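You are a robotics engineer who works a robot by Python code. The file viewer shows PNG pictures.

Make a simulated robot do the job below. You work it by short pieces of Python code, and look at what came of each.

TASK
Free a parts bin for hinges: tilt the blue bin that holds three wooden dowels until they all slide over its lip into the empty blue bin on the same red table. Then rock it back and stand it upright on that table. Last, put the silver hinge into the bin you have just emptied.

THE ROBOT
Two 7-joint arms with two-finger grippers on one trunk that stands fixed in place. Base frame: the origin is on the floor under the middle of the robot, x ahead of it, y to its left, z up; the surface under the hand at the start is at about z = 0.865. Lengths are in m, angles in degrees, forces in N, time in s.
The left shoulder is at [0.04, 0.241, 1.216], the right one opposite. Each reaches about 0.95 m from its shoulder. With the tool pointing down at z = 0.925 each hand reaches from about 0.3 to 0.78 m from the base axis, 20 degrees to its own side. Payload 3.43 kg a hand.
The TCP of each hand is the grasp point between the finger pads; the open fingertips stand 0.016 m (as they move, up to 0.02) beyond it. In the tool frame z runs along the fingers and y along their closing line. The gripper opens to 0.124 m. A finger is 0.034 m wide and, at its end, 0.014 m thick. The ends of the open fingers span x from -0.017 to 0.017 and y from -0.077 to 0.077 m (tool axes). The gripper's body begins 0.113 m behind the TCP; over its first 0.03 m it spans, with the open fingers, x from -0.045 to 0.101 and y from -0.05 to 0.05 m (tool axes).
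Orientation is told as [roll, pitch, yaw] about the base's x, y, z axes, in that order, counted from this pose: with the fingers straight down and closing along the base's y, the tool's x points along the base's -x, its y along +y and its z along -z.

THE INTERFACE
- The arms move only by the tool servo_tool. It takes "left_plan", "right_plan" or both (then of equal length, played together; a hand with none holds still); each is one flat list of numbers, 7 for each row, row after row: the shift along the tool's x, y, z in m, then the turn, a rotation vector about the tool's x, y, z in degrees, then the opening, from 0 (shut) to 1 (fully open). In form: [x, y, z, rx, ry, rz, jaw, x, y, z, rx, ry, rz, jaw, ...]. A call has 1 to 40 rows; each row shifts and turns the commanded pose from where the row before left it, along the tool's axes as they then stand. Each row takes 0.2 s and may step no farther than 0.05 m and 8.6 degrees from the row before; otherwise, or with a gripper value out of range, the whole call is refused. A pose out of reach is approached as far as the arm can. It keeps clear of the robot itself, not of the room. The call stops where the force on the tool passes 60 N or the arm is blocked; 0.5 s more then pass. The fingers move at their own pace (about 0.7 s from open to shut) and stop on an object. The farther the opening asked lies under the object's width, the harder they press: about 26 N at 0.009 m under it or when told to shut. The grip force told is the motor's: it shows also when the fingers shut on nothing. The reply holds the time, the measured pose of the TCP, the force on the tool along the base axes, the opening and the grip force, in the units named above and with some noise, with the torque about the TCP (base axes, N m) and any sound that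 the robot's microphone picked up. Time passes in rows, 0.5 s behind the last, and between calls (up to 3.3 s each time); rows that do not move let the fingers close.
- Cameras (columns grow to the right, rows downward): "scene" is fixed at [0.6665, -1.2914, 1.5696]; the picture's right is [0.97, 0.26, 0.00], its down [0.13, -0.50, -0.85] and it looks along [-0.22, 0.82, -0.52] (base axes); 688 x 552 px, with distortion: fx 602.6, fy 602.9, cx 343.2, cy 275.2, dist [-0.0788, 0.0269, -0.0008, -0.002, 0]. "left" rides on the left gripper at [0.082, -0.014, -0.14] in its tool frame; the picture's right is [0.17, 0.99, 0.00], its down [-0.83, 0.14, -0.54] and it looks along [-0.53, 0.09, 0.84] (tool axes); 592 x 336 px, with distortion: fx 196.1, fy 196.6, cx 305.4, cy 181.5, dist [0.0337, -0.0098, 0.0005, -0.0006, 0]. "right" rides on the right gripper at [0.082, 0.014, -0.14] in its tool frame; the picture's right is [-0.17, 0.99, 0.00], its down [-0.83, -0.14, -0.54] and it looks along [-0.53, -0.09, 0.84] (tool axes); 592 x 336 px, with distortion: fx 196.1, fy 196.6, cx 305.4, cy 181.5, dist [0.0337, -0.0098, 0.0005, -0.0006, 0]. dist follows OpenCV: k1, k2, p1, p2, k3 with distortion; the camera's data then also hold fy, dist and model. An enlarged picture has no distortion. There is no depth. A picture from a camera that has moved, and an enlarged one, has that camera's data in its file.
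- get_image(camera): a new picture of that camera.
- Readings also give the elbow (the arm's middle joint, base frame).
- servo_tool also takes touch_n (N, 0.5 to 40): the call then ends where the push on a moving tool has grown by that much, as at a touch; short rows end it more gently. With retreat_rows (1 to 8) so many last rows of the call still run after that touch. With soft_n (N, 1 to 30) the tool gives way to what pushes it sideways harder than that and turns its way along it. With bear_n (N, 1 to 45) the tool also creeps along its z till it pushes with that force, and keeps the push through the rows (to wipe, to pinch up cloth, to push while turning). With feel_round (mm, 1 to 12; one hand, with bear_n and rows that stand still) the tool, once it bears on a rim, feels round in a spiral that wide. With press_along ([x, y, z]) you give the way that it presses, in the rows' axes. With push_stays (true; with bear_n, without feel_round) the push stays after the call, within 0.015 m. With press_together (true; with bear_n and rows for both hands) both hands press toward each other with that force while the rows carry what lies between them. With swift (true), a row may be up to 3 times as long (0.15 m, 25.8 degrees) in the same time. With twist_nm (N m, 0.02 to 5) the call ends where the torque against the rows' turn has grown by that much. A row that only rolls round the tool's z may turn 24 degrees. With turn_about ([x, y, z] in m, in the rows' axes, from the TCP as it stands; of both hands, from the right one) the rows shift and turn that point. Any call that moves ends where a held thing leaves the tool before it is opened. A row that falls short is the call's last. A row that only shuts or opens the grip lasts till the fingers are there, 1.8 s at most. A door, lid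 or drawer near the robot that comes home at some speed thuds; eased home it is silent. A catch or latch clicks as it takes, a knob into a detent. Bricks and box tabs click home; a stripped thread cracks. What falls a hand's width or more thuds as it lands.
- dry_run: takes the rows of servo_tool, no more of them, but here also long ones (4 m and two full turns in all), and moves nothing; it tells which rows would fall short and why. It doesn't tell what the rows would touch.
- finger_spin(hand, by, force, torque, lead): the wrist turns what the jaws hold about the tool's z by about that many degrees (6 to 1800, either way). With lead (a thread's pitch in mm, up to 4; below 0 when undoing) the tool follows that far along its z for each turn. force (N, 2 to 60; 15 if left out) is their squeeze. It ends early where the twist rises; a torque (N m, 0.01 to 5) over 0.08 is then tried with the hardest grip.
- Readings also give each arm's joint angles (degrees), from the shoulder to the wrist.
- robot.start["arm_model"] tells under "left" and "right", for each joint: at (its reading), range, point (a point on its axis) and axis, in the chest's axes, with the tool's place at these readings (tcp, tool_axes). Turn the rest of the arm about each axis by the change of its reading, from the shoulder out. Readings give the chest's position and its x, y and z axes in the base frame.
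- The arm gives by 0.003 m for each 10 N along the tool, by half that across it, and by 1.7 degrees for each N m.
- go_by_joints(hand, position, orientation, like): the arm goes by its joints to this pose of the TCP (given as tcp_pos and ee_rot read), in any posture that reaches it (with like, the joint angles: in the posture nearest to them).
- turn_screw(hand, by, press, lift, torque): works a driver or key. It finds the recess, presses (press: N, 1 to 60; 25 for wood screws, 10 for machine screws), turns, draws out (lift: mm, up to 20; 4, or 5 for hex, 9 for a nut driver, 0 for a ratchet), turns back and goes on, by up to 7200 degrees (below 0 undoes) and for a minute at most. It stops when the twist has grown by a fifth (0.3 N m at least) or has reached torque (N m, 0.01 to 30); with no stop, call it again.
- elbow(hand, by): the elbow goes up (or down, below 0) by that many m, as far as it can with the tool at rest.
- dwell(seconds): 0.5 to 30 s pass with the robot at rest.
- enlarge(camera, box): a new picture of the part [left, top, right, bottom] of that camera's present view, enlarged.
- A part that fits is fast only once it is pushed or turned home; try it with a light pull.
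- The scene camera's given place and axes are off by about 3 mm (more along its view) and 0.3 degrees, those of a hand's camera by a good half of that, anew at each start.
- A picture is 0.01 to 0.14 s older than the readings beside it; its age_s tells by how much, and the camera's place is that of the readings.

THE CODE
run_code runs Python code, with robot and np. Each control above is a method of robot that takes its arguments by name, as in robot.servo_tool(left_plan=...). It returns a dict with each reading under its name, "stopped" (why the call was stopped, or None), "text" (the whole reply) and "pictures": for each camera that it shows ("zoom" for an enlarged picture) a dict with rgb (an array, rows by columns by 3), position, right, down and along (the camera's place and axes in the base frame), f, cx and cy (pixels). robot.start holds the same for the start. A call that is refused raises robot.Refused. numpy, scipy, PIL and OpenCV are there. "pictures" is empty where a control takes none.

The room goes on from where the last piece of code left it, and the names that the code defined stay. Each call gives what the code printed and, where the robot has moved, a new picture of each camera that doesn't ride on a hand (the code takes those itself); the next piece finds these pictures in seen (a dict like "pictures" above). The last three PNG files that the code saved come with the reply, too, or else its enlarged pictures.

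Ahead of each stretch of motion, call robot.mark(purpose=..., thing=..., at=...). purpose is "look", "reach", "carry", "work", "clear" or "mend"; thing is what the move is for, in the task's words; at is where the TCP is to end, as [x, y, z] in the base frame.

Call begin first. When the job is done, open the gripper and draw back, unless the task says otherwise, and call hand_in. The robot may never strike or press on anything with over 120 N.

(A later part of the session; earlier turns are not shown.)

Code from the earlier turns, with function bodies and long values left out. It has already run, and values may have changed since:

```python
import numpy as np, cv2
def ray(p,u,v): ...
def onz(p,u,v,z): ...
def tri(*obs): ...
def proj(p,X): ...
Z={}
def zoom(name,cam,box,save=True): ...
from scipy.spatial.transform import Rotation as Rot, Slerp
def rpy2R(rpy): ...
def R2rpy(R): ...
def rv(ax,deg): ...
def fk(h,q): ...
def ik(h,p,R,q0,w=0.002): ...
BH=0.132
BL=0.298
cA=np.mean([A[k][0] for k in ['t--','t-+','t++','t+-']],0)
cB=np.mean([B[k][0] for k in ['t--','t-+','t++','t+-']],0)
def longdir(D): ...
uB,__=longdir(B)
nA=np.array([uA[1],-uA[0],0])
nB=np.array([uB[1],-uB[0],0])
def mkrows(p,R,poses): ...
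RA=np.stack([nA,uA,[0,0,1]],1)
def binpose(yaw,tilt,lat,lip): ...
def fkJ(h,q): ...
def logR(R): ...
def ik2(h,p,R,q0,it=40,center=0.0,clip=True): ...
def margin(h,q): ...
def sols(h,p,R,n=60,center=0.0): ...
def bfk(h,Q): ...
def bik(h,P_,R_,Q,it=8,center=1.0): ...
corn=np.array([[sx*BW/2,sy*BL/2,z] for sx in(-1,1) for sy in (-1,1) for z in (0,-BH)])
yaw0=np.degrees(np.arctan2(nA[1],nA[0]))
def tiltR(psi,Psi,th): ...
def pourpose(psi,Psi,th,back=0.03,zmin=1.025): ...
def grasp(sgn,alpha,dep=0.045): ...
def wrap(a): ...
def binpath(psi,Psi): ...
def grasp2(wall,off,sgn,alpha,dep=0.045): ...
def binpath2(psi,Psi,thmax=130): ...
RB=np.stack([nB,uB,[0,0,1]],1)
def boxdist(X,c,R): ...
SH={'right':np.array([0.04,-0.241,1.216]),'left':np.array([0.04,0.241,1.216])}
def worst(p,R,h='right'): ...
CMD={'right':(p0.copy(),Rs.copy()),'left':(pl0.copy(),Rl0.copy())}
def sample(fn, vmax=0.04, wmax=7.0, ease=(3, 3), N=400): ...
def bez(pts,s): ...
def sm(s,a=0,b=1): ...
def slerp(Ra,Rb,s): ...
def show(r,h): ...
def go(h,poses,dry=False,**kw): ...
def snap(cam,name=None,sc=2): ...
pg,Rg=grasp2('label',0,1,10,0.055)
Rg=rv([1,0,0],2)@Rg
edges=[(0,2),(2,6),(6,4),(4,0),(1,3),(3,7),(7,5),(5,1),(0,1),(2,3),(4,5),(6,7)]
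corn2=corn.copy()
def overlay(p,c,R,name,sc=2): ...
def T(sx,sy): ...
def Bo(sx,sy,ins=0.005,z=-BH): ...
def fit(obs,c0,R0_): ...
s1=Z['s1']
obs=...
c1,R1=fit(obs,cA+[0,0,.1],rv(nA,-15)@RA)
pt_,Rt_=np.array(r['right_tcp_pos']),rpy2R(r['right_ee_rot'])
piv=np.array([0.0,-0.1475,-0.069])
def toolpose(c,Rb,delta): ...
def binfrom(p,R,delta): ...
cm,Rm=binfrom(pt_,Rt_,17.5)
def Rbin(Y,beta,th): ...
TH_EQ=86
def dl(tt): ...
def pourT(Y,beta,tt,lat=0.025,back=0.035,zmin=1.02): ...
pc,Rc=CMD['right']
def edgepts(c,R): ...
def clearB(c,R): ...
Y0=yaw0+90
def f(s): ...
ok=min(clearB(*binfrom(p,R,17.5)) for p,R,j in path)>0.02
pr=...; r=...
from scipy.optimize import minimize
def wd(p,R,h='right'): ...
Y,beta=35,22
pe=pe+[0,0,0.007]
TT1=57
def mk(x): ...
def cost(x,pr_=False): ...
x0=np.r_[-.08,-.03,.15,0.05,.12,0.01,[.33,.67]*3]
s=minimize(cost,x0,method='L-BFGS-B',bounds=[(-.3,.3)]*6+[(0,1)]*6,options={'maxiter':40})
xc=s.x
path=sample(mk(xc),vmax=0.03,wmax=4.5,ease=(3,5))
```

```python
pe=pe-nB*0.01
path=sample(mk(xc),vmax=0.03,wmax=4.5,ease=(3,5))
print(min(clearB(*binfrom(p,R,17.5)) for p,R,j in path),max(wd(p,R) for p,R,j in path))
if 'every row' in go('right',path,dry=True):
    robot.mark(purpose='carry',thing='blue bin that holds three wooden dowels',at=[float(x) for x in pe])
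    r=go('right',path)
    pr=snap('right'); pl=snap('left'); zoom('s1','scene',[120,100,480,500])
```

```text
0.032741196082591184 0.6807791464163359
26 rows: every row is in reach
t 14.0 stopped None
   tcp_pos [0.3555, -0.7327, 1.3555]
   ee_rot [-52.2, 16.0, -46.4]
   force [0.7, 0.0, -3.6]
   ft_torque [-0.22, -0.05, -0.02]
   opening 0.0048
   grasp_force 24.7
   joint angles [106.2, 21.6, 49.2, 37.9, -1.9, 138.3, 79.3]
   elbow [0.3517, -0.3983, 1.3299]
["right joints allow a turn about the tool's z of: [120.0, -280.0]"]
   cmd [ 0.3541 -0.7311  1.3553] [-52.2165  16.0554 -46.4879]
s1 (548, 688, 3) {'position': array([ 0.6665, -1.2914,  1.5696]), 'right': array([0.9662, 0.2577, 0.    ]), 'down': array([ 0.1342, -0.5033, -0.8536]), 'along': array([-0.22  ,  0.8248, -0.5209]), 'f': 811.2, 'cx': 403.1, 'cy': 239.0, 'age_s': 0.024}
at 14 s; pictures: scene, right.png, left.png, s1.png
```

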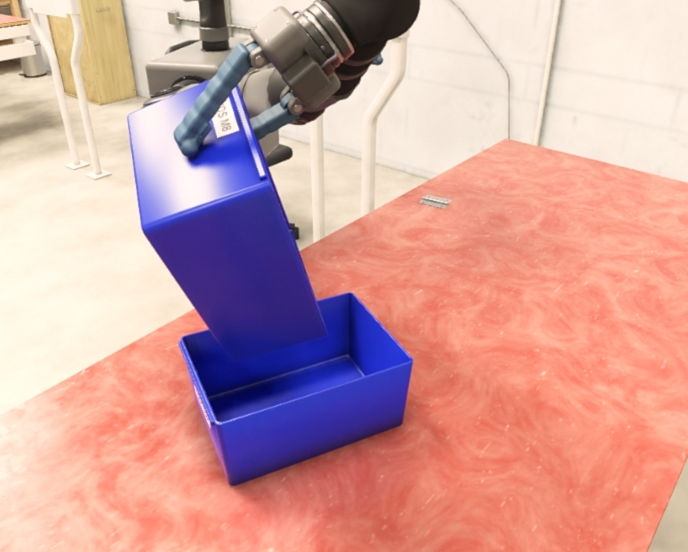

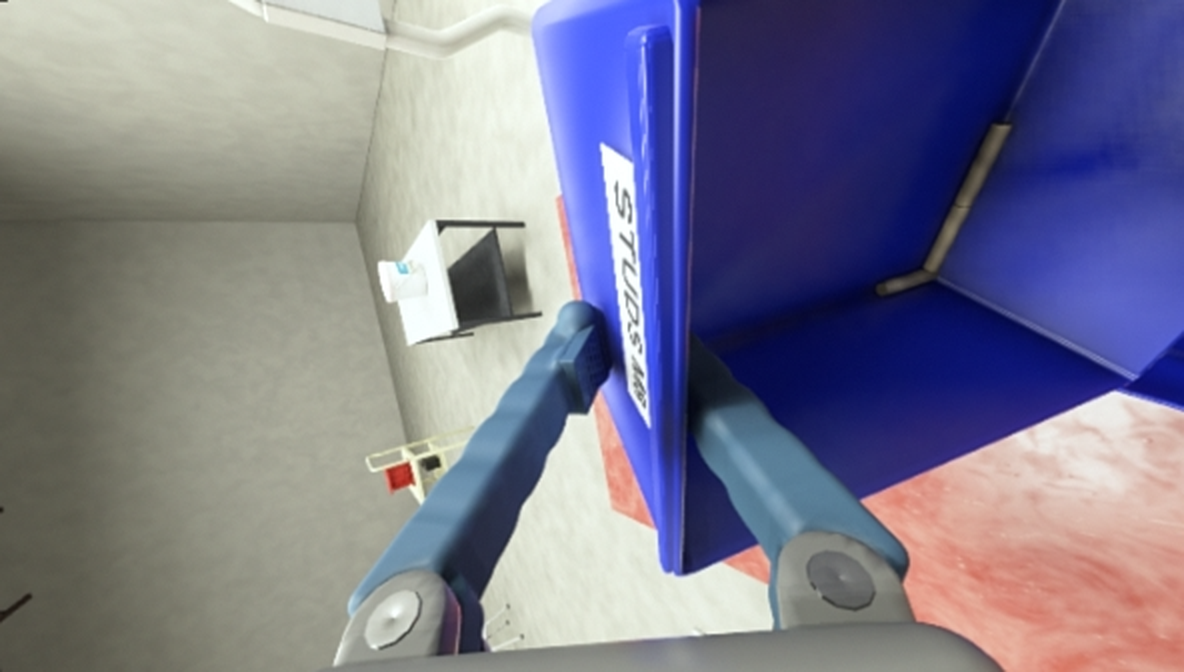

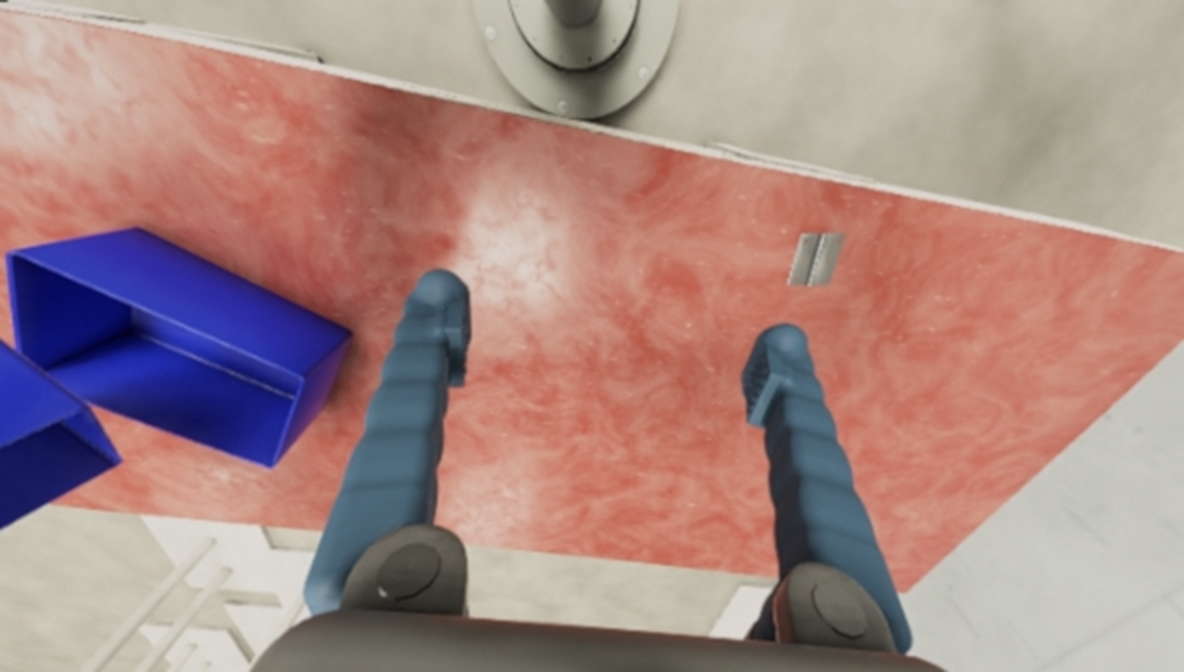

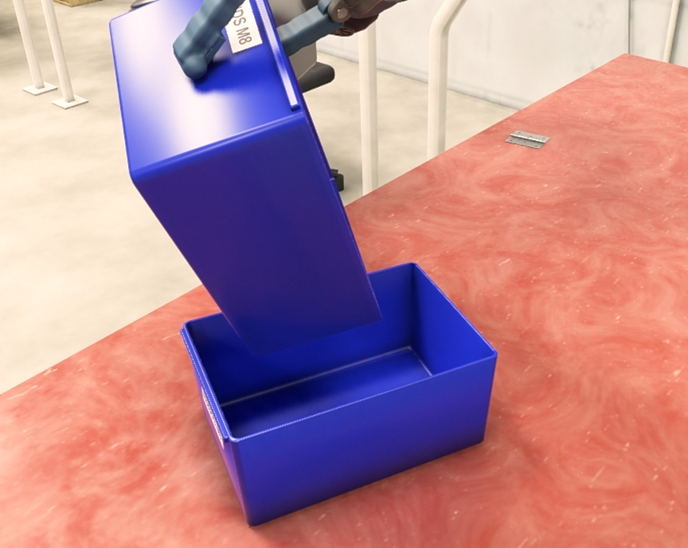

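```python
pt_,Rt_=np.array(r['right_tcp_pos']),rpy2R(r['right_ee_rot'])
cm,Rm=binfrom(pt_,Rt_,17.5)
X,res=tri((Z['s1'],382,319),(pl,60,231)); print('lip corner seen',X,res,'model',cm+Rm@T(1,1),'in B',(X-cB)@RB)
TH_EQ=92
pc,Rc=CMD['right']
def softdl(tt): return float(np.mean([np.clip(TH_EQ-(tt+e),-15,17.5) for e in np.linspace(-14,14,15)]))
def pourS(tt,lat=0.06,back=0.025,zmin=1.024):
    d_=softdl(tt); Rb=Rbin(Y,beta,tt+d_); ref=np.array([lat,BL/2,0])
    c=cB-uB*back-Rb@ref; c[2]+=zmin-(c+corn@Rb.T)[:,2].min()
    return toolpose(c,Rb,d_)
TT2=130
def f(s):
    tt=TT1+(TT2-TT1)*s; p,R=pourS(tt); w=sm(tt,TT1,84)
    pq=pourS(84)[0]
    return (pc+(pq-pc)*(tt-TT1)/(84-TT1) if tt<84 else p),R,0.0
path=sample(f,vmax=0.016,wmax=3.0,ease=(2,4))
for (p,R,j) in path[::2]+path[-1:]:
    tt=np.degrees(np.arccos(np.clip((R@Rg.T)[2,2]/np.cos(np.radians(beta)),-1,1))); out=[]
    for eq,d2 in ((84,-20),(92,-15),(104,-10)):
        d_=np.clip(eq-tt,d2,17.5); c,Rb=binfrom(p,R,d_); l=(c+Rb@[0.095,BL/2,0]-cB)@RB
        out.append(f'th {tt+d_:.0f} lip n{l[0]:.3f} u{l[1]:.3f} z{l[2]:.3f} cl {clearB(c,Rb):.3f}')
    print(round(tt),p.round(3),' | '.join(out))
go('right',path,dry=True)
```

```text
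lip corner seen [ 0.4733 -0.6556  1.0687] [0.0012661912816325689, 0.0012661912816325966] model [ 0.4615 -0.6508  1.0621] in B [0.0765 0.0209 0.0723]
58 [ 0.355 -0.73   1.355] th 75 lip n0.053 u0.014 z0.067 cl 0.032 | th 75 lip n0.053 u0.014 z0.067 cl 0.032 | th 75 lip n0.053 u0.014 z0.067 cl 0.032
63 [ 0.36  -0.725  1.352] th 80 lip n0.047 u-0.002 z0.055 cl 0.030 | th 80 lip n0.047 u-0.002 z0.055 cl 0.030 | th 80 lip n0.047 u-0.002 z0.055 cl 0.030
68 [ 0.366 -0.718  1.349] th 84 lip n0.041 u-0.013 z0.046 cl 0.030 | th 86 lip n0.039 u-0.023 z0.043 cl 0.031 | th 86 lip n0.039 u-0.023 z0.043 cl 0.031
74 [ 0.372 -0.712  1.346] th 84 lip n0.041 u-0.005 z0.044 cl 0.028 | th 92 lip n0.032 u-0.044 z0.034 cl 0.030 | th 92 lip n0.032 u-0.044 z0.034 cl 0.030
80 [ 0.378 -0.706  1.342] th 84 lip n0.040 u0.004 z0.042 cl 0.026 | th 92 lip n0.032 u-0.037 z0.032 cl 0.028 | th 98 lip n0.027 u-0.066 z0.028 cl 0.024
86 [ 0.383 -0.7    1.34 ] th 84 lip n0.041 u0.011 z0.041 cl 0.025 | th 92 lip n0.032 u-0.029 z0.031 cl 0.027 | th 104 lip n0.023 u-0.090 z0.026 cl 0.022
92 [ 0.384 -0.7    1.339] th 84 lip n0.041 u0.012 z0.041 cl 0.025 | th 92 lip n0.032 u-0.028 z0.031 cl 0.028 | th 104 lip n0.023 u-0.091 z0.026 cl 0.022
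98 [ 0.386 -0.698  1.338] th 84 lip n0.041 u0.015 z0.042 cl 0.026 | th 92 lip n0.033 u-0.025 z0.032 cl 0.028 | th 104 lip n0.024 u-0.088 z0.026 cl 0.023
104 [ 0.393 -0.693  1.338] th 84 lip n0.043 u0.024 z0.043 cl 0.027 | th 92 lip n0.034 u-0.016 z0.033 cl 0.030 | th 104 lip n0.026 u-0.079 z0.028 cl 0.024
110 [ 0.406 -0.684  1.339] th 90 lip n0.039 u0.010 z0.037 cl 0.033 | th 95 lip n0.034 u-0.015 z0.033 cl 0.029 | th 104 lip n0.028 u-0.064 z0.030 cl 0.026
116 [ 0.423 -0.672  1.339] th 96 lip n0.036 u0.001 z0.033 cl 0.030 | th 101 lip n0.033 u-0.025 z0.031 cl 0.028 | th 106 lip n0.030 u-0.051 z0.031 cl 0.028
122 [ 0.445 -0.656  1.338] th 102 lip n0.035 u-0.002 z0.031 cl 0.027 | th 107 lip n0.032 u-0.028 z0.031 cl 0.028 | th 112 lip n0.030 u-0.055 z0.034 cl 0.030
127 [ 0.466 -0.64   1.334] th 107 lip n0.034 u-0.002 z0.028 cl 0.025 | th 112 lip n0.032 u-0.028 z0.031 cl 0.028 | th 117 lip n0.031 u-0.055 z0.036 cl 0.032
130 [ 0.477 -0.631  1.331] th 110 lip n0.034 u-0.002 z0.027 cl 0.024 | th 115 lip n0.032 u-0.028 z0.031 cl 0.028 | th 120 lip n0.032 u-0.054 z0.037 cl 0.034
130 [ 0.478 -0.629  1.33 ] th 110 lip n0.033 u-0.002 z0.027 cl 0.024 | th 115 lip n0.032 u-0.028 z0.031 cl 0.028 | th 120 lip n0.032 u-0.054 z0.037 cl 0.034
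28 rows: every row is in reach
at 14 s; pictures: scene
```

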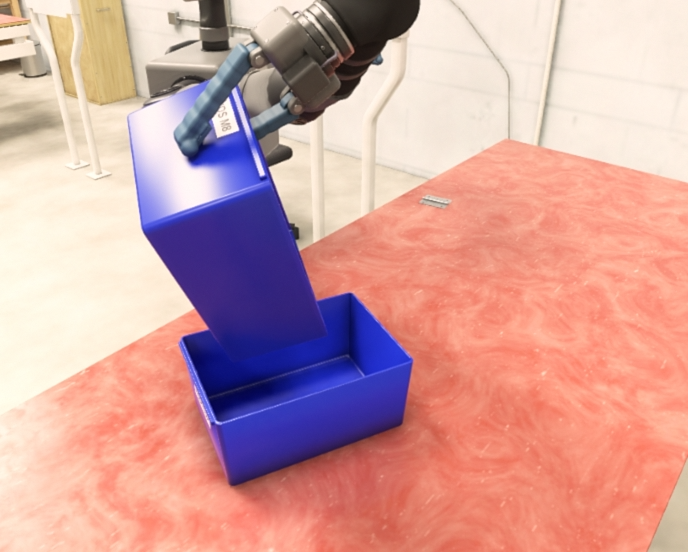

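```python
def f(s):
    tt=TT1+(TT2-TT1)*s; p,R=pourS(tt,lat=0.068)
    pq=pourS(84,lat=0.068)[0]
    return (pc+(pq-pc)*(tt-TT1)/(84-TT1) if tt<84 else p),R,0.0
path=sample(f,vmax=0.016,wmax=3.0,ease=(2,4))
if 'every row' in go('right',path,dry=True):
    robot.mark(purpose='work',thing='blue bin that holds three wooden dowels',at=[float(x) for x in path[-1][0]])
    r=go('right',path)
    pr=snap('right'); pl=snap('left'); zoom('s1','scene',[150,150,480,500])
```

```text
28 rows: every row is in reach
t 20.1 stopped None
   tcp_pos [0.4752, -0.6237, 1.3297]
   ee_rot [-124.1, 27.9, -46.1]
   force [0.2, -0.4, -3.3]
   ft_torque [0.03, -0.36, 0.0]
   opening 0.0048
   grasp_force 23.8
   joint angles [52.8, 4.9, 26.4, 81.5, 24.4, 78.4, 91.6]
   elbow [0.3479, -0.2856, 1.0155]
["right joints allow a turn about the tool's z of: [140.0, -320.0]", 'heard: thud, thud, thud']
   cmd [ 0.4742 -0.623   1.3305] [-124.2307   27.9071  -46.0923]
s1 (548, 688, 3) {'position': array([ 0.6665, -1.2914,  1.5696]), 'right': array([0.9662, 0.2577, 0.    ]), 'down': array([ 0.1342, -0.5033, -0.8536]), 'along': array([-0.22  ,  0.8248, -0.5209]), 'f': 930.0, 'cx': 387.9, 'cy': 194.7, 'age_s': 0.034}
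at 21 s; pictures: scene, right.png, left.png, s1.png
```

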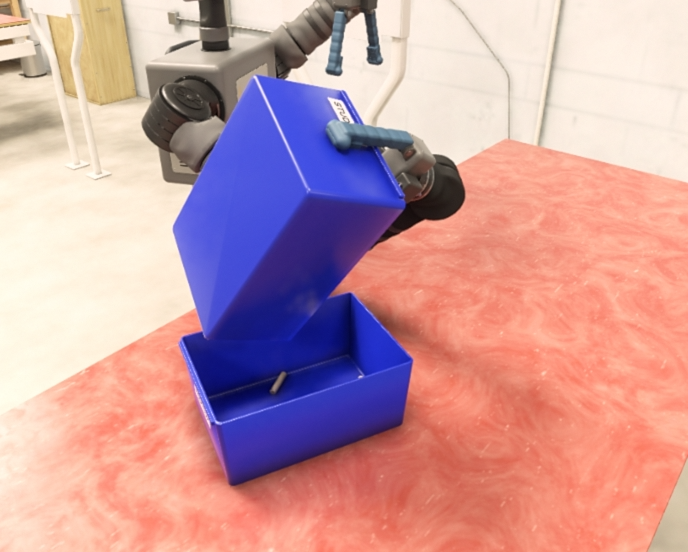

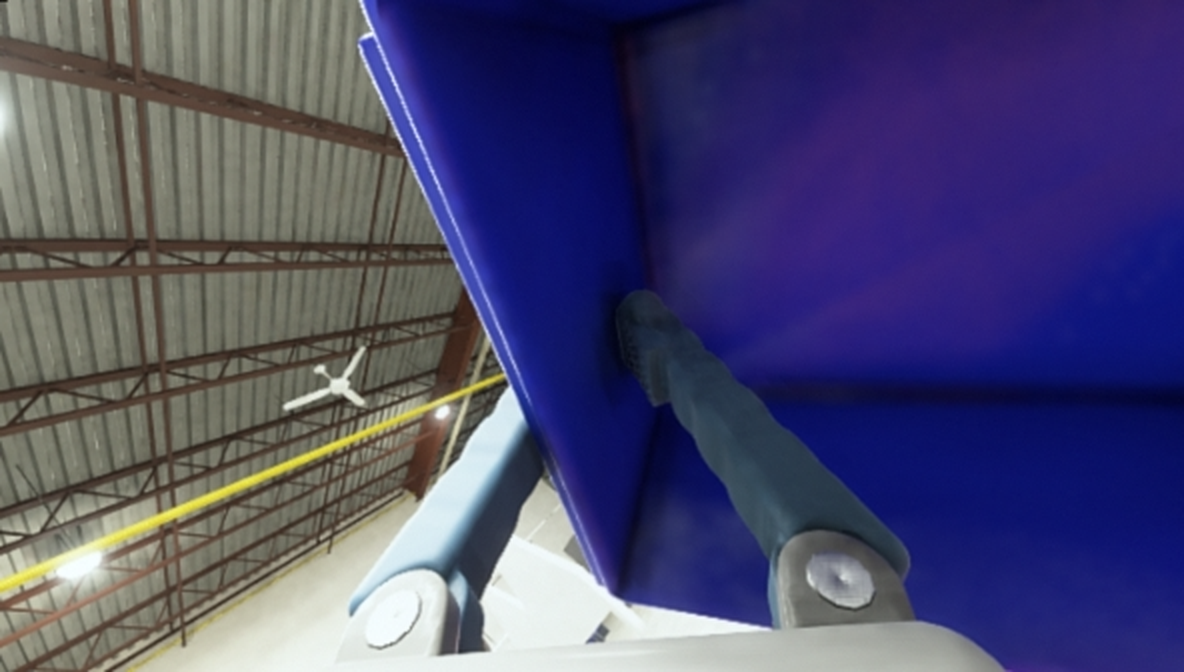

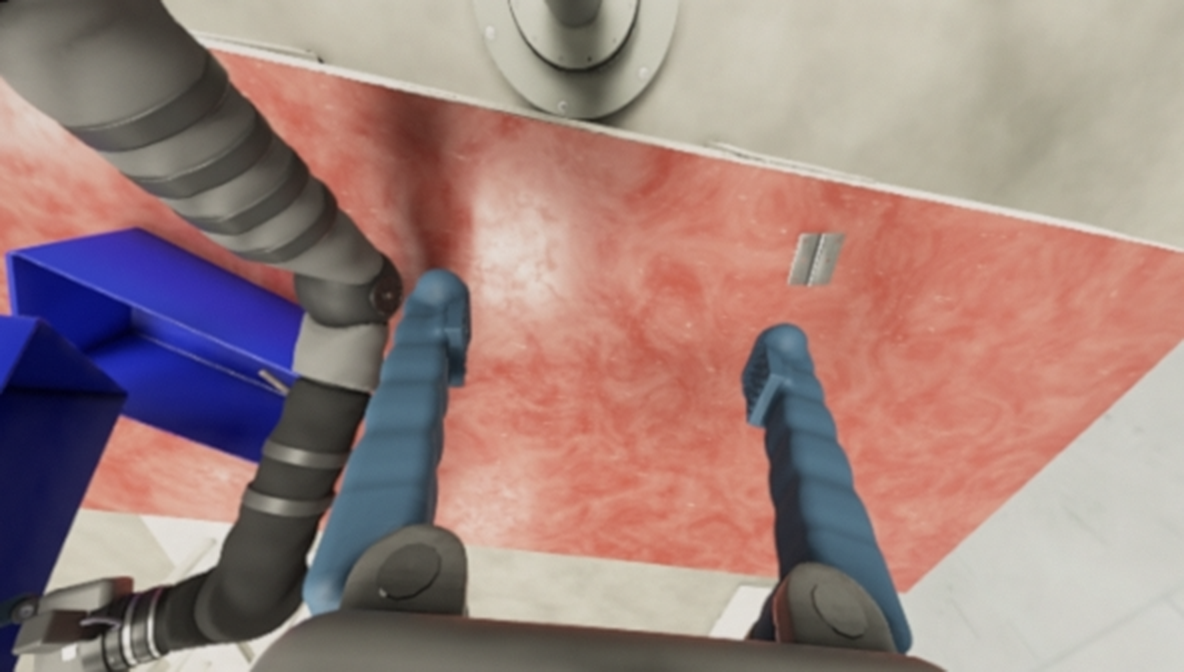

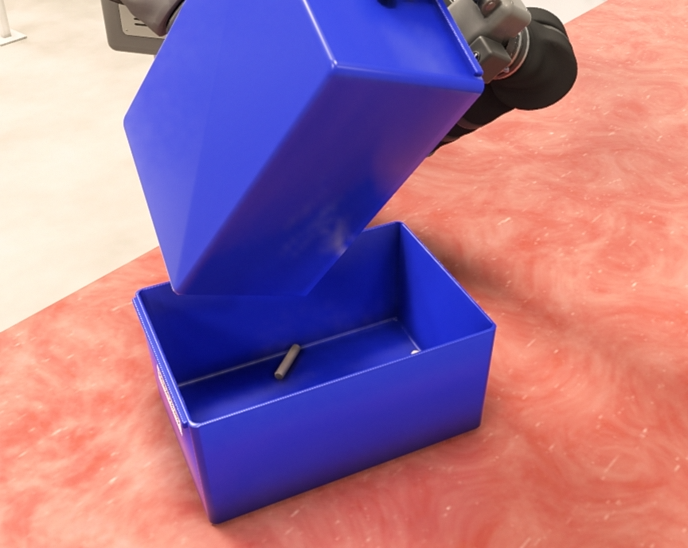

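```python
zoom('c1','left',[0,140,170,240]); zoom('c2','scene',[255,330,395,420]); zoom('c3','left',[110,170,160,205])
print((onz(Z['s1'],287,362,.873)-cB)@RB,(onz(Z['s1'],414,352,.873)-cB)@RB,(onz(pl,131,186,.873)-cB)@RB,(onz(pl,143,195,.873)-cB)@RB)
```

```text
c1 (335, 592, 3) {'position': array([0.2595, 0.03  , 1.4265]), 'right': array([ 0.2465,  0.9691, -0.0012]), 'down': array([ 0.8167, -0.2071,  0.5386]), 'along': array([ 0.5218, -0.1338, -0.8426]), 'f': 668.3, 'cx': 1029.1, 'cy': 139.1, 'age_s': 0.051}
c2 (548, 688, 3) {'position': array([ 0.6665, -1.2914,  1.5696]), 'right': array([0.9662, 0.2577, 0.    ]), 'down': array([ 0.1342, -0.5033, -0.8536]), 'along': array([-0.22  ,  0.8248, -0.5209]), 'f': 2944.7, 'cx': 433.1, 'cy': -216.0, 'age_s': 0.034}
c3 (335, 592, 3) {'position': array([0.2595, 0.03  , 1.4265]), 'right': array([ 0.2465,  0.9691, -0.0012]), 'down': array([ 0.8167, -0.2071,  0.5386]), 'along': array([ 0.5218, -0.1338, -0.8426]), 'f': 1914.0, 'cx': 1924.3, 'cy': 110.3, 'age_s': 0.051}
[-0.0713 -0.006  -0.1234] [-0.0239  0.1283 -0.1234] [ 0.0556  0.0433 -0.1234] [ 0.0733  0.0831 -0.1234]
at 21 s; pictures: c1.png, c2.png, c3.png
```

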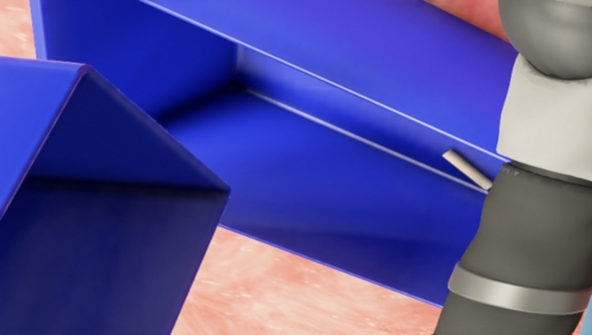

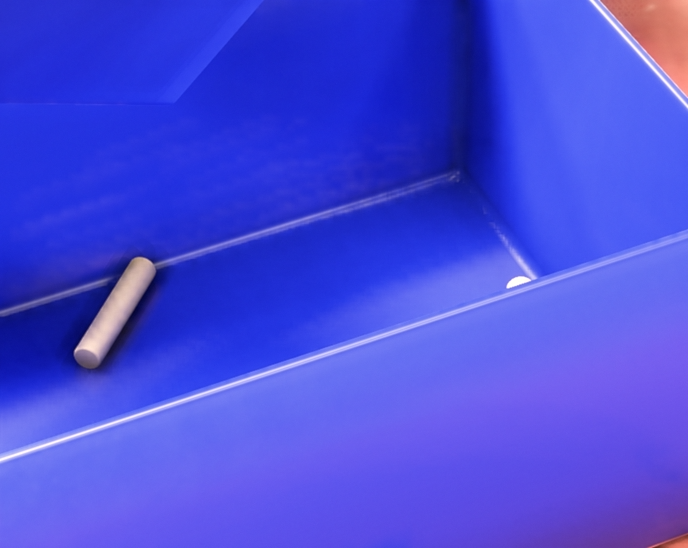

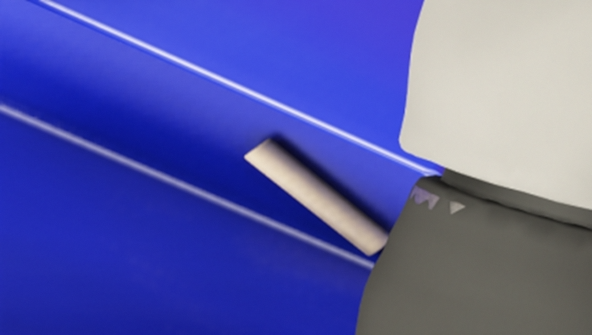

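```python
pc,Rc=CMD['right']
Yf=70; TTF=-15
def setpose(cx_,cy_,dz=0):
    Rb=Rbin(Yf,0,0); return toolpose(np.array([cx_,cy_,cA[2]+dz]),Rb,-TTF)
def mk2(x,pf):
    def f(s):
        tt=TT2+(TTF-TT2)*bez([0,x[6],x[7],1,1],s); Rb=Rbin(Y+(Yf-Y)*bez([0,x[8],x[9],1,1],s),beta*(1-bez([0,x[10],x[11],1,1],s)),tt)
        return bez([pc,pc+x[0:3],(pc+pf)/2+x[3:6],pf+[0,0,x[12]],pf],s),Rb@Rg,0.0
    f.tt=lambda s:TT2+(TTF-TT2)*bez([0,x[6],x[7],1,1],s)
    return f
def cost2(x,pf,pr_=False):
    f=mk2(x,pf); ss=np.linspace(0,1,24); ps=[f(s) for s in ss]
    w=np.array([wd(p,R) for p,R,_ in ps]); cl=[];lo=[]
    for s,(p,R,_) in zip(ss,ps):
        tt=f.tt(s); a=[];b=[]
        for d_ in {float(np.clip(eq-tt,-15,17.5)) for eq in (68,92)}:
            c,Rb=binfrom(p,R,d_); a.append(clearB(c,Rb)); b.append((c+corn@Rb.T)[:,2].min())
        cl.append(min(a)); lo.append(min(b))
    cl=np.array(cl); lo=np.array(lo); P_=np.array([p for p,_,_ in ps]); L=np.linalg.norm(np.diff(P_,axis=0),axis=1).sum()
    if pr_: print(w.round(3),cl.round(3),lo.round(3),L,sep='\n')
    return L+300*np.sum(np.maximum(w-0.665,0)**2)+300*np.sum(np.maximum(np.minimum(.028+ss*.15,.055)-cl,0)**2)+300*np.sum(np.maximum(np.minimum(lo[-1]+(1-ss)*.35,0.96)-lo,0)**2)+0.05*np.sum((x[6:12]-[.33,.67]*3)**2)+20*np.sum(np.diff(P_,2,axis=0)**2)
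CF=(0.595,-0.195)
pf,Rf=setpose(*CF,dz=0.028); print(pf,R2rpy(Rf))
x0=np.r_[0,0,.05,0,0,.05,[.33,.67]*3,.08]
s=minimize(cost2,x0,args=(pf,),method='L-BFGS-B',bounds=[(-.3,.3)]*6+[(0,1)]*6+[(0.05,.2)],options={'maxiter':30}); xr=s.x; print(xr); cost2(xr,pf,True)
path=sample(mk2(xr,pf),vmax=0.032,wmax=5.5,ease=(3,3))
for p,R,j in path[::3]: print(p,R2rpy(R).round())
go('right',path,dry=True)
pd,_=setpose(*CF)
go('right',path[::2]+[path[-1],(pd,Rf,0),(pd+[0,0,.1],Rf,.4),(np.array([.5,-.52,1.13]),Rf,1)],dry=True)
```

```text
[ 0.5435 -0.3366  0.9687] [ 17.2468  -9.5589 -22.9512]
[ 0.0076  0.0868  0.085  -0.0623 -0.2317  0.2905  0.566   0.8252  0.3457
  0.6334  0.4466  0.735   0.1108]
[0.57  0.595 0.618 0.636 0.65  0.659 0.664 0.665 0.662 0.654 0.643 0.629
 0.611 0.592 0.571 0.549 0.529 0.51  0.494 0.481 0.472 0.466 0.464 0.464]
[0.028 0.033 0.047 0.05  0.059 0.06  0.054 0.053 0.055 0.08  0.105 0.128
 0.141 0.145 0.139 0.125 0.104 0.078 0.06  0.068 0.09  0.107 0.119 0.123]
[1.024 1.029 1.044 1.047 1.055 1.056 1.051 1.05  1.051 1.053 1.055 1.056
 1.055 1.051 1.044 1.034 1.02  1.004 0.986 0.965 0.943 0.921 0.899 0.879]
0.544868640828647
[ 0.4743 -0.6219  1.3316] [-123.   28.  -46.]
[ 0.4751 -0.6109  1.3442] [-111.   24.  -43.]
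[ 0.4753 -0.6009  1.3598] [-94.  19. -40.]
[ 0.4751 -0.5953  1.3715] [-78.  14. -37.]
[ 0.475  -0.5914  1.3764] [-62.   9. -35.]
[ 0.4762 -0.5852  1.3703] [-46.   5. -33.]
[ 0.4802 -0.5705  1.347 ] [-30.   0. -31.]
[ 0.4893 -0.5382  1.2973] [-15.  -4. -29.]
[ 0.5039 -0.4854  1.2212] [ -1.  -6. -27.]
[ 0.5186 -0.431   1.1442] [  8.  -8. -25.]
[ 0.5325 -0.3786  1.0657] [ 14.  -9. -24.]
[ 0.5426 -0.34    0.9889] [ 17. -10. -23.]
36 rows: right hand would fall short: row 32, 33, 34 (row 32: joint 2, 6 at its end (1 is at the shoulder); short by 0.022 m and 1.0 degrees; another posture of the arm reaches the last pose)
22 rows: right hand would fall short: row 17, 18, 19, 20, 21 (row 17: joint 2, 6 at its end (1 is at the shoulder); short by 0.055 m and 3.0 degrees; another posture of the arm reaches the last pose)
at 21 s; pictures: scene
```

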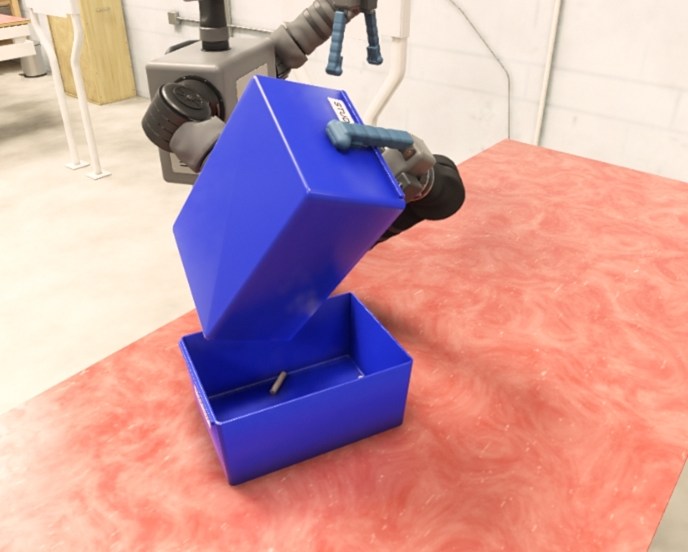

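```python
def setarc(cx_,cy_,Yf,TTF,th):
    # bin pitched th about its far bottom edge; tool keeps tilt TTF
    Rb0=Rbin(Yf,0,0); e=np.array([0,BL/2-.005,-BH]); E_=np.array([cx_,cy_,cA[2]])+Rb0@e
    Rb=Rbin(Yf,0,th); return toolpose(E_-Rb@e,Rb,th-TTF)
for (cx_,cy_,Yf,TTF) in [(0.595,-0.195,70,0),(0.60,-0.20,85,0),(0.60,-0.20,85,-6),(0.61,-0.21,80,0),(0.61,-0.21,90,0),(0.62,-0.22,85,0),(0.62,-0.22,85,-6),(0.62,-0.22,70,0)]:
    pf,Rf=setarc(cx_,cy_,Yf,TTF,17.5+TTF); pf=pf+[0,0,.01]; pd,_=setarc(cx_,cy_,Yf,TTF,0)
    path=sample(mk2(xr,pf),vmax=0.05,wmax=8,ease=(0,0))
    print(cx_,cy_,Yf,TTF,pf,pd); go('right',path+[(pd,Rf,0),(pd+[0,0,.09],Rf,.4),(np.array([.5,-.52,1.13]),Rf,1)],dry=True)
```

```text
0.595 -0.195 70 0 [ 0.5558 -0.3027  1.0357] [ 0.5447 -0.3331  0.941 ]
24 rows: right hand would fall short: row 18, 19, 20, 21, 22, 23, 24 (row 18: joint 2, 6 at its end (1 is at the shoulder); short by 0.019 m and 1.0 degrees; another posture of the arm reaches the last pose)
0.6 -0.2 85 0 [ 0.59   -0.3141  1.0357] [ 0.5872 -0.3464  0.941 ]
24 rows: right hand would fall short: row 19, 20, 21, 22 (row 19: joint 2, 6 at its end (1 is at the shoulder); short by 0.005 m and 0.0 degrees; another posture of the arm reaches the last pose)
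0.6 -0.2 85 -6 [ 0.5887 -0.3296  1.0078] [ 0.5871 -0.3479  0.941 ]
24 rows: every row is in reach
0.61 -0.21 80 0 [ 0.5901 -0.3228  1.0357] [ 0.5845 -0.3548  0.941 ]
24 rows: right hand would fall short: row 20, 21, 22 (row 20: joint 2, 6 at its end (1 is at the shoulder); short by 0.031 m and 1.0 degrees; another posture of the arm reaches the last pose)
0.61 -0.21 90 0 [ 0.61   -0.3246  1.0357] [ 0.61  -0.357  0.941]
24 rows: every row is in reach
0.62 -0.22 85 0 [ 0.61   -0.3341  1.0357] [ 0.6072 -0.3664  0.941 ]
24 rows: every row is in reach
0.62 -0.22 85 -6 [ 0.6087 -0.3496  1.0078] [ 0.6071 -0.3679  0.941 ]
24 rows: every row is in reach
0.62 -0.22 70 0 [ 0.5808 -0.3277  1.0357] [ 0.5697 -0.3581  0.941 ]
24 rows: right hand would fall short: row 20, 21, 22, 23 (row 20: joint 2, 6 at its end (1 is at the shoulder); short by 0.037 m and 2.0 degrees; another posture of the arm reaches the last pose)
at 21 s; pictures: scene
```

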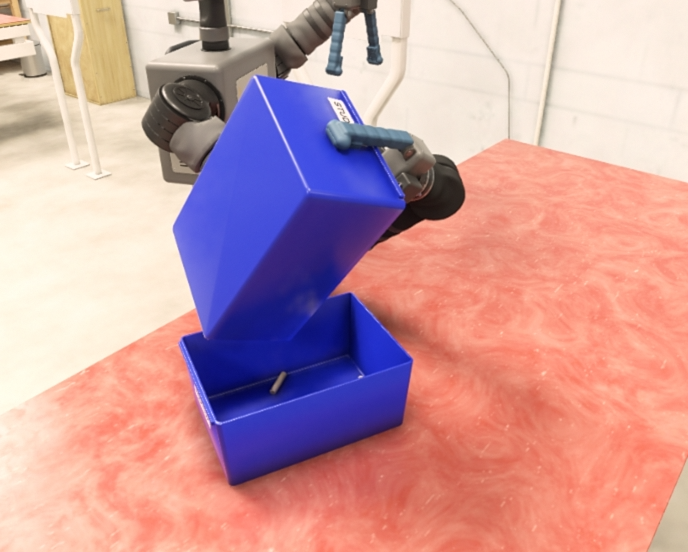

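```python
CF=(0.607,-0.207); Yf=88; TTF=-6
pf,Rf=setarc(*CF,Yf,TTF,17.5+TTF); pf=pf+[0,0,.015]; pd,_=setarc(*CF,Yf,TTF,0)
s=minimize(cost2,xr,args=(pf,),method='L-BFGS-B',bounds=[(-.3,.3)]*6+[(0,1)]*6+[(0.05,.2)],options={'maxiter':30}); xr=s.x; print(xr); cost2(xr,pf,True)
path=sample(mk2(xr,pf),vmax=0.032,wmax=5.5,ease=(3,3))
# arm against held bin, from my own arm model
q=np.array([r['right_joint angles']],float); dm=[]
for p,R,j in path:
    q,e,pts,m=bik('right',p[None],R[None],q,it=7); pts=pts[0]
    arm=np.vstack([pts[1]+(pts[3]-pts[1])*np.linspace(0,1,8)[:,None],pts[3]+(pts[5]-pts[3])*np.linspace(0,1,10)[:,None]])
    Rb=R@Rg.T; tt=np.degrees(np.arctan2(-Rb[2,1],Rb[2,2]))
    dm.append(min(boxdist(arm,*binfrom(p,R,float(np.clip(eq-tt,-15,17.5)))).min() for eq in (68,92)))
print(np.round(dm,2))
t1=go('right',path,dry=True); t2=go('right',path[::2]+[path[-1],(pd,Rf,0),(pd+[0,0,.09],Rf,.4),(np.array([.5,-.52,1.13]),Rf,1)],dry=True)
if 'every row' in t1 and 'every row' in t2 and min(dm)>0.08:
    robot.mark(purpose='carry',thing='emptied blue bin',at=[float(x) for x in pd])
    r=go('right',path)
    pr=snap('right'); pl=snap('left'); zoom('s1','scene',[330,130,580,380])
```

```text
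[ 0.0371  0.0839  0.0855 -0.0998 -0.2204  0.265   0.6202  0.8743  0.3355
  0.6594  0.4158  0.7246  0.0772]
[0.57  0.596 0.618 0.635 0.647 0.654 0.658 0.658 0.655 0.649 0.641 0.63
 0.618 0.605 0.591 0.578 0.565 0.555 0.547 0.541 0.538 0.537 0.536 0.536]
[0.028 0.033 0.047 0.05  0.059 0.059 0.054 0.053 0.06  0.081 0.096 0.116
 0.131 0.137 0.135 0.126 0.111 0.091 0.069 0.058 0.068 0.085 0.096 0.101]
[1.024 1.029 1.044 1.047 1.055 1.056 1.051 1.05  1.051 1.053 1.054 1.053
 1.05  1.044 1.034 1.022 1.007 0.99  0.971 0.951 0.931 0.911 0.893 0.878]
0.5188100075962916
[0.18 0.18 0.17 0.16 0.14 0.13 0.12 0.11 0.1  0.1  0.11 0.12 0.13 0.14
 0.14 0.14 0.14 0.14 0.15 0.15 0.15 0.15 0.16 0.16 0.16 0.16 0.17 0.17
 0.17 0.17 0.17 0.17 0.17 0.17 0.17]
35 rows: every row is in reach
22 rows: every row is in reach
t 28.7 stopped None
   tcp_pos [0.6042, -0.3366, 1.0134]
   ee_rot [7.9, -10.1, -3.4]
   force [0.5, 0.6, -4.2]
   ft_torque [-0.45, 0.03, -0.02]
   opening 0.0048
   grasp_force 24.1
   joint angles [72.2, -23.4, 57.8, 90.9, 58.2, 151.9, 66.1]
   elbow [0.3732, -0.1172, 1.1238]
["right joints allow a turn about the tool's z of: [110.0, -230.0]"]
   cmd [ 0.6025 -0.337   1.0128] [ 8.1218 -9.9017 -3.4058]
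s1 (548, 688, 3) {'position': array([ 0.6665, -1.2914,  1.5696]), 'right': array([0.9662, 0.2577, 0.    ]), 'down': array([ 0.1342, -0.5033, -0.8536]), 'along': array([-0.22  ,  0.8248, -0.5209]), 'f': 1299.4, 'cx': 98.1, 'cy': 318.1, 'age_s': 0.031}
at 29 s; pictures: scene, right.png, left.png, s1.png
```

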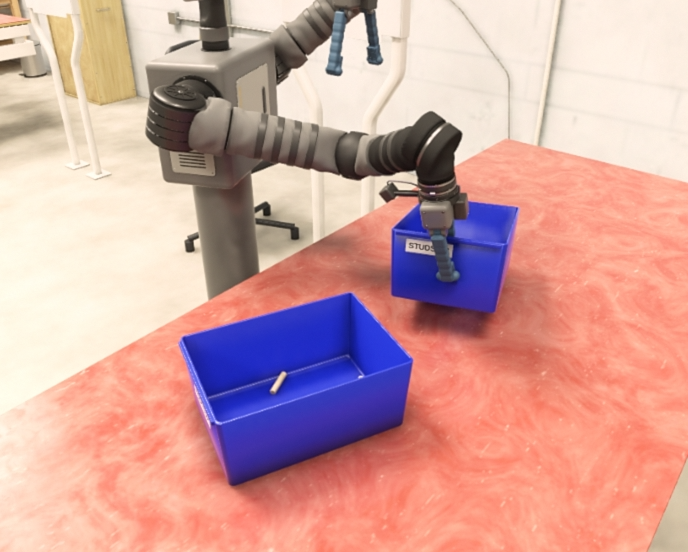

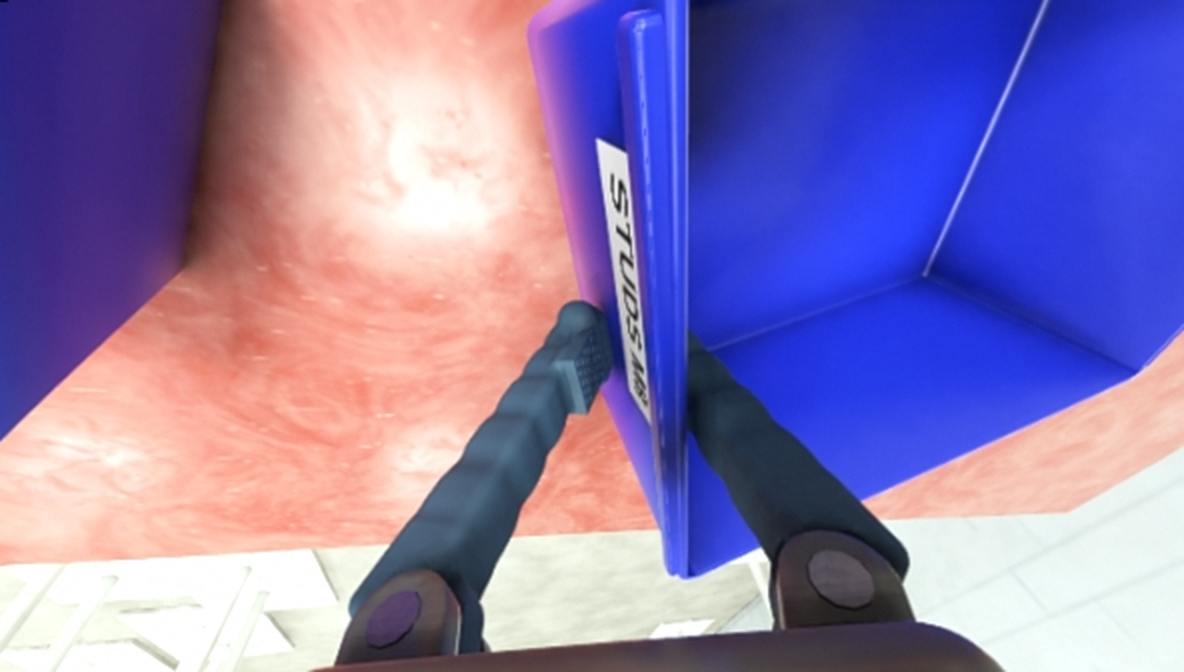

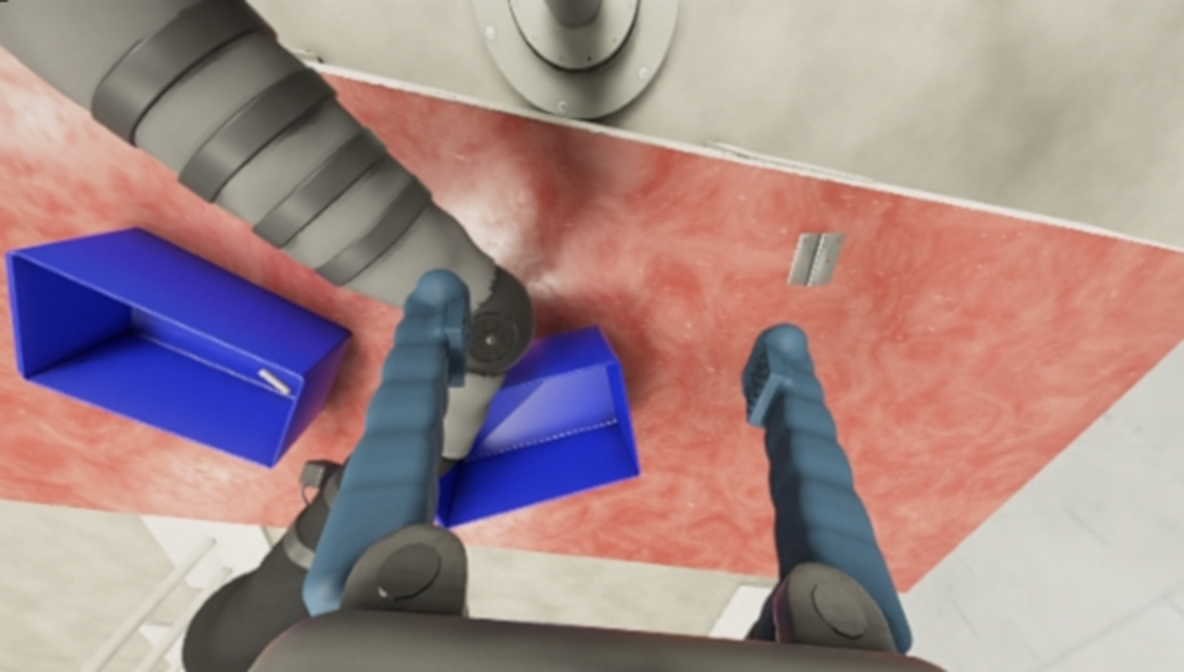

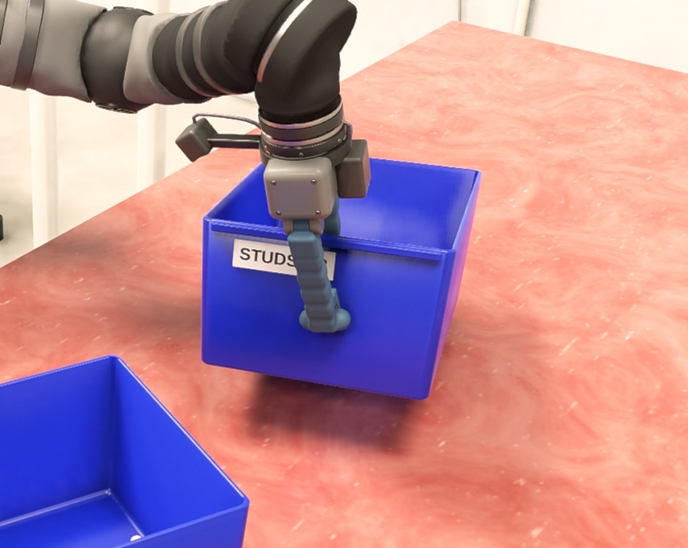

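```python
pc,Rc=CMD['right']
def f(s):
    th=(17.5+TTF)*(1-s); p,R=setarc(*CF,Yf,TTF,th); return p+np.array([0,0,.015])*(1-s)**2+[0,0,0.0005],R,0.0
path=sample(f,vmax=0.011,ease=(1,4))
if 'every row' in go('right',path,dry=True):
    robot.mark(purpose='carry',thing='emptied blue bin',at=[float(x) for x in pd])
    r=go('right',path)
    pr=snap('right'); zoom('s1','scene',[330,150,580,380])
```

```text
10 rows: every row is in reach
t 31.3 stopped None
   tcp_pos [0.6023, -0.3549, 0.9423]
   ee_rot [8.4, -9.9, -3.9]
   force [0.1, 0.7, -0.8]
   ft_torque [0.01, 0.18, -0.24]
   opening 0.0044
   grasp_force 23.1
   joint angles [61.5, -18.7, 53.3, 89.6, 72.2, 149.8, 71.5]
   elbow [0.3625, -0.1456, 1.0646]
["right joints allow a turn about the tool's z of: [100.0, -80.0]"]
   cmd [ 0.6018 -0.3554  0.9415] [ 8.1218 -9.9017 -3.4058]
s1 (548, 688, 3) {'position': array([ 0.6665, -1.2914,  1.5696]), 'right': array([0.9662, 0.2577, 0.    ]), 'down': array([ 0.1342, -0.5033, -0.8536]), 'along': array([-0.22  ,  0.8248, -0.5209]), 'f': 1413.3, 'cx': 76.8, 'cy': 298.0, 'age_s': 0.032}
at 31 s; pictures: scene, right.png, s1.png
```

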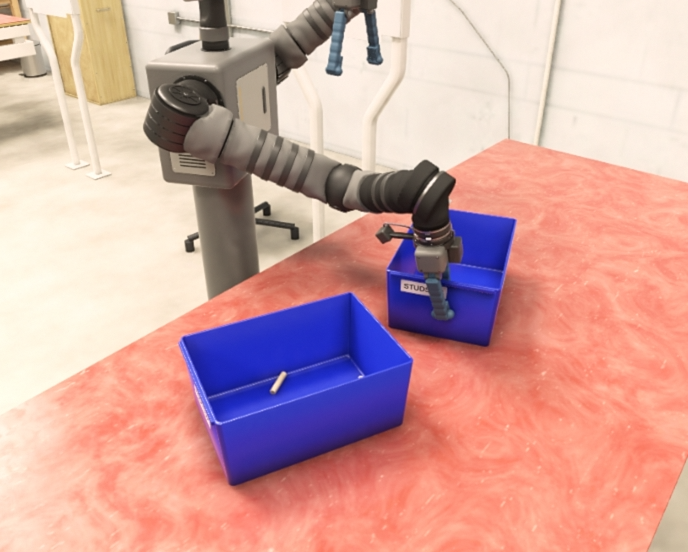

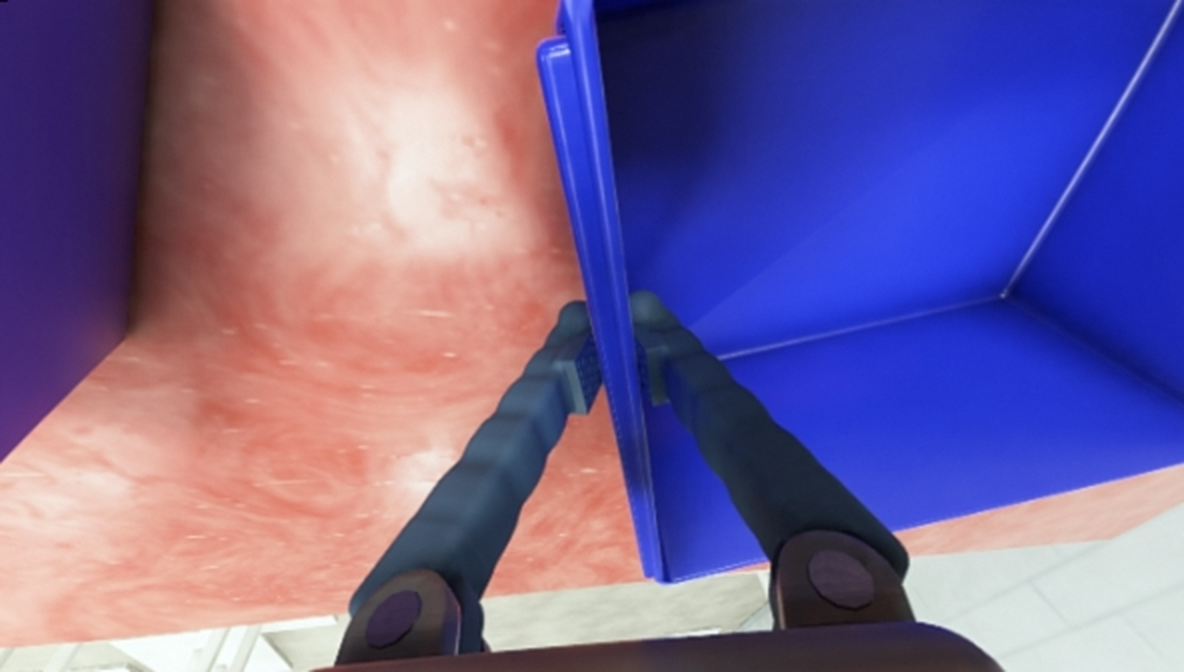

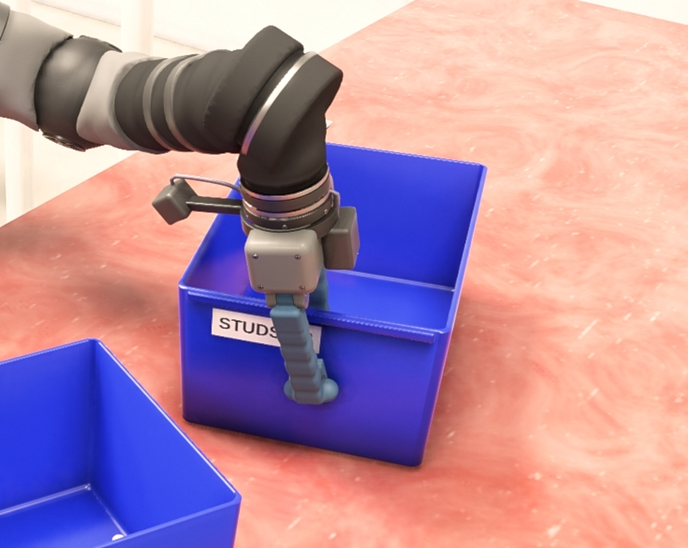

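```python
s1=Z['s1']
c2,R2=fit([(s1,T(-1,-1),(180,285)),(s1,T(1,-1),(446,332)),(s1,T(1,1),(486,166)),(s1,Bo(-1,-1),(184,420)),(s1,Bo(1,-1),(422,466)),(pr,Bo(1,1,.007,-.128),(501.5,147.5)),(pr,T(1,-1),(331,290))],np.array([*CF,cA[2]]),Rbin(Yf,0,0))
print(c2,Rot.from_matrix(R2).as_euler('xyz',degrees=True),(c2+corn2@R2.T)[:,2])
pc,Rc=CMD['right']; pe=np.array([0.50,-0.58,1.15]); Re=rpy2R([3,-10,-22])
def f(s): return bez([pc,pc+[0,0,.12],pc+[0,0,.17],pc+[0,-.03,.2],pe],s),slerp(Rc,Re,sm(s,.3,1)),0.45+0.55*sm(s,.45,.95)
path=[(pc,Rc,0.45)]*3+sample(f,vmax=0.04,ease=(3,2))
for p,R,j in path: print(p,round(j,2))
if 'every row' in go('right',path,dry=True):
    robot.mark(purpose='clear',thing='emptied blue bin',at=[float(x) for x in pe])
    r=go('right',path)
    pr=snap('right'); pl=snap('left'); zoom('s1','scene',[330,150,580,380])
```

```text
res mm [1.1 1.8 2.2 2.2 1.7 3.  2.9]
[ 0.6126 -0.2038  0.9953] [-0.2992 -0.049  -3.978 ] [0.996  0.864  0.9945 0.8625 0.9962 0.8642 0.9947 0.8627]
[ 0.6018 -0.3554  0.9415] 0.45
[ 0.6018 -0.3554  0.9415] 0.45
[ 0.6018 -0.3554  0.9415] 0.45
[ 0.6018 -0.3554  0.9488] 0.45
[ 0.6018 -0.3554  0.9665] 0.45
[ 0.6018 -0.3556  0.9947] 0.45
[ 0.6015 -0.3572  1.0333] 0.45
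[ 0.5999 -0.3636  1.0713] 0.45
[ 0.5936 -0.382   1.1042] 0.49
[ 0.5814 -0.4124  1.1242] 0.67
[ 0.5663 -0.4462  1.1351] 0.83
[ 0.5501 -0.4807  1.1415] 0.94
[ 0.5332 -0.5152  1.1457] 0.99
[ 0.5158 -0.5495  1.1484] 1.0
[ 0.5046 -0.5711  1.1496] 1.0
[ 0.5  -0.58  1.15] 1.0
16 rows: every row is in reach
t 35.6 stopped None
   tcp_pos [0.5019, -0.5792, 1.1522]
   ee_rot [3.3, -10.3, -21.8]
   force [-0.1, 0.1, -0.6]
   ft_torque [0.01, 0.0, 0.0]
   opening 0.1219
   grasp_force 0.1
   joint angles [96.0, 0.0, 68.4, 84.0, 41.7, 142.4, 63.9]
   elbow [0.4015, -0.2724, 1.2651]
["right joints allow a turn about the tool's z of: [120.0, -310.0]"]
   cmd [ 0.5  -0.58  1.15] [  3. -10. -22.]
s1 (548, 688, 3) {'position': array([ 0.6665, -1.2914,  1.5696]), 'right': array([0.9662, 0.2577, 0.    ]), 'down': array([ 0.1342, -0.5033, -0.8536]), 'along': array([-0.22  ,  0.8248, -0.5209]), 'f': 1413.3, 'cx': 76.8, 'cy': 298.0, 'age_s': 0.034}
at 36 s; pictures: scene, right.png, left.png, s1.png
```

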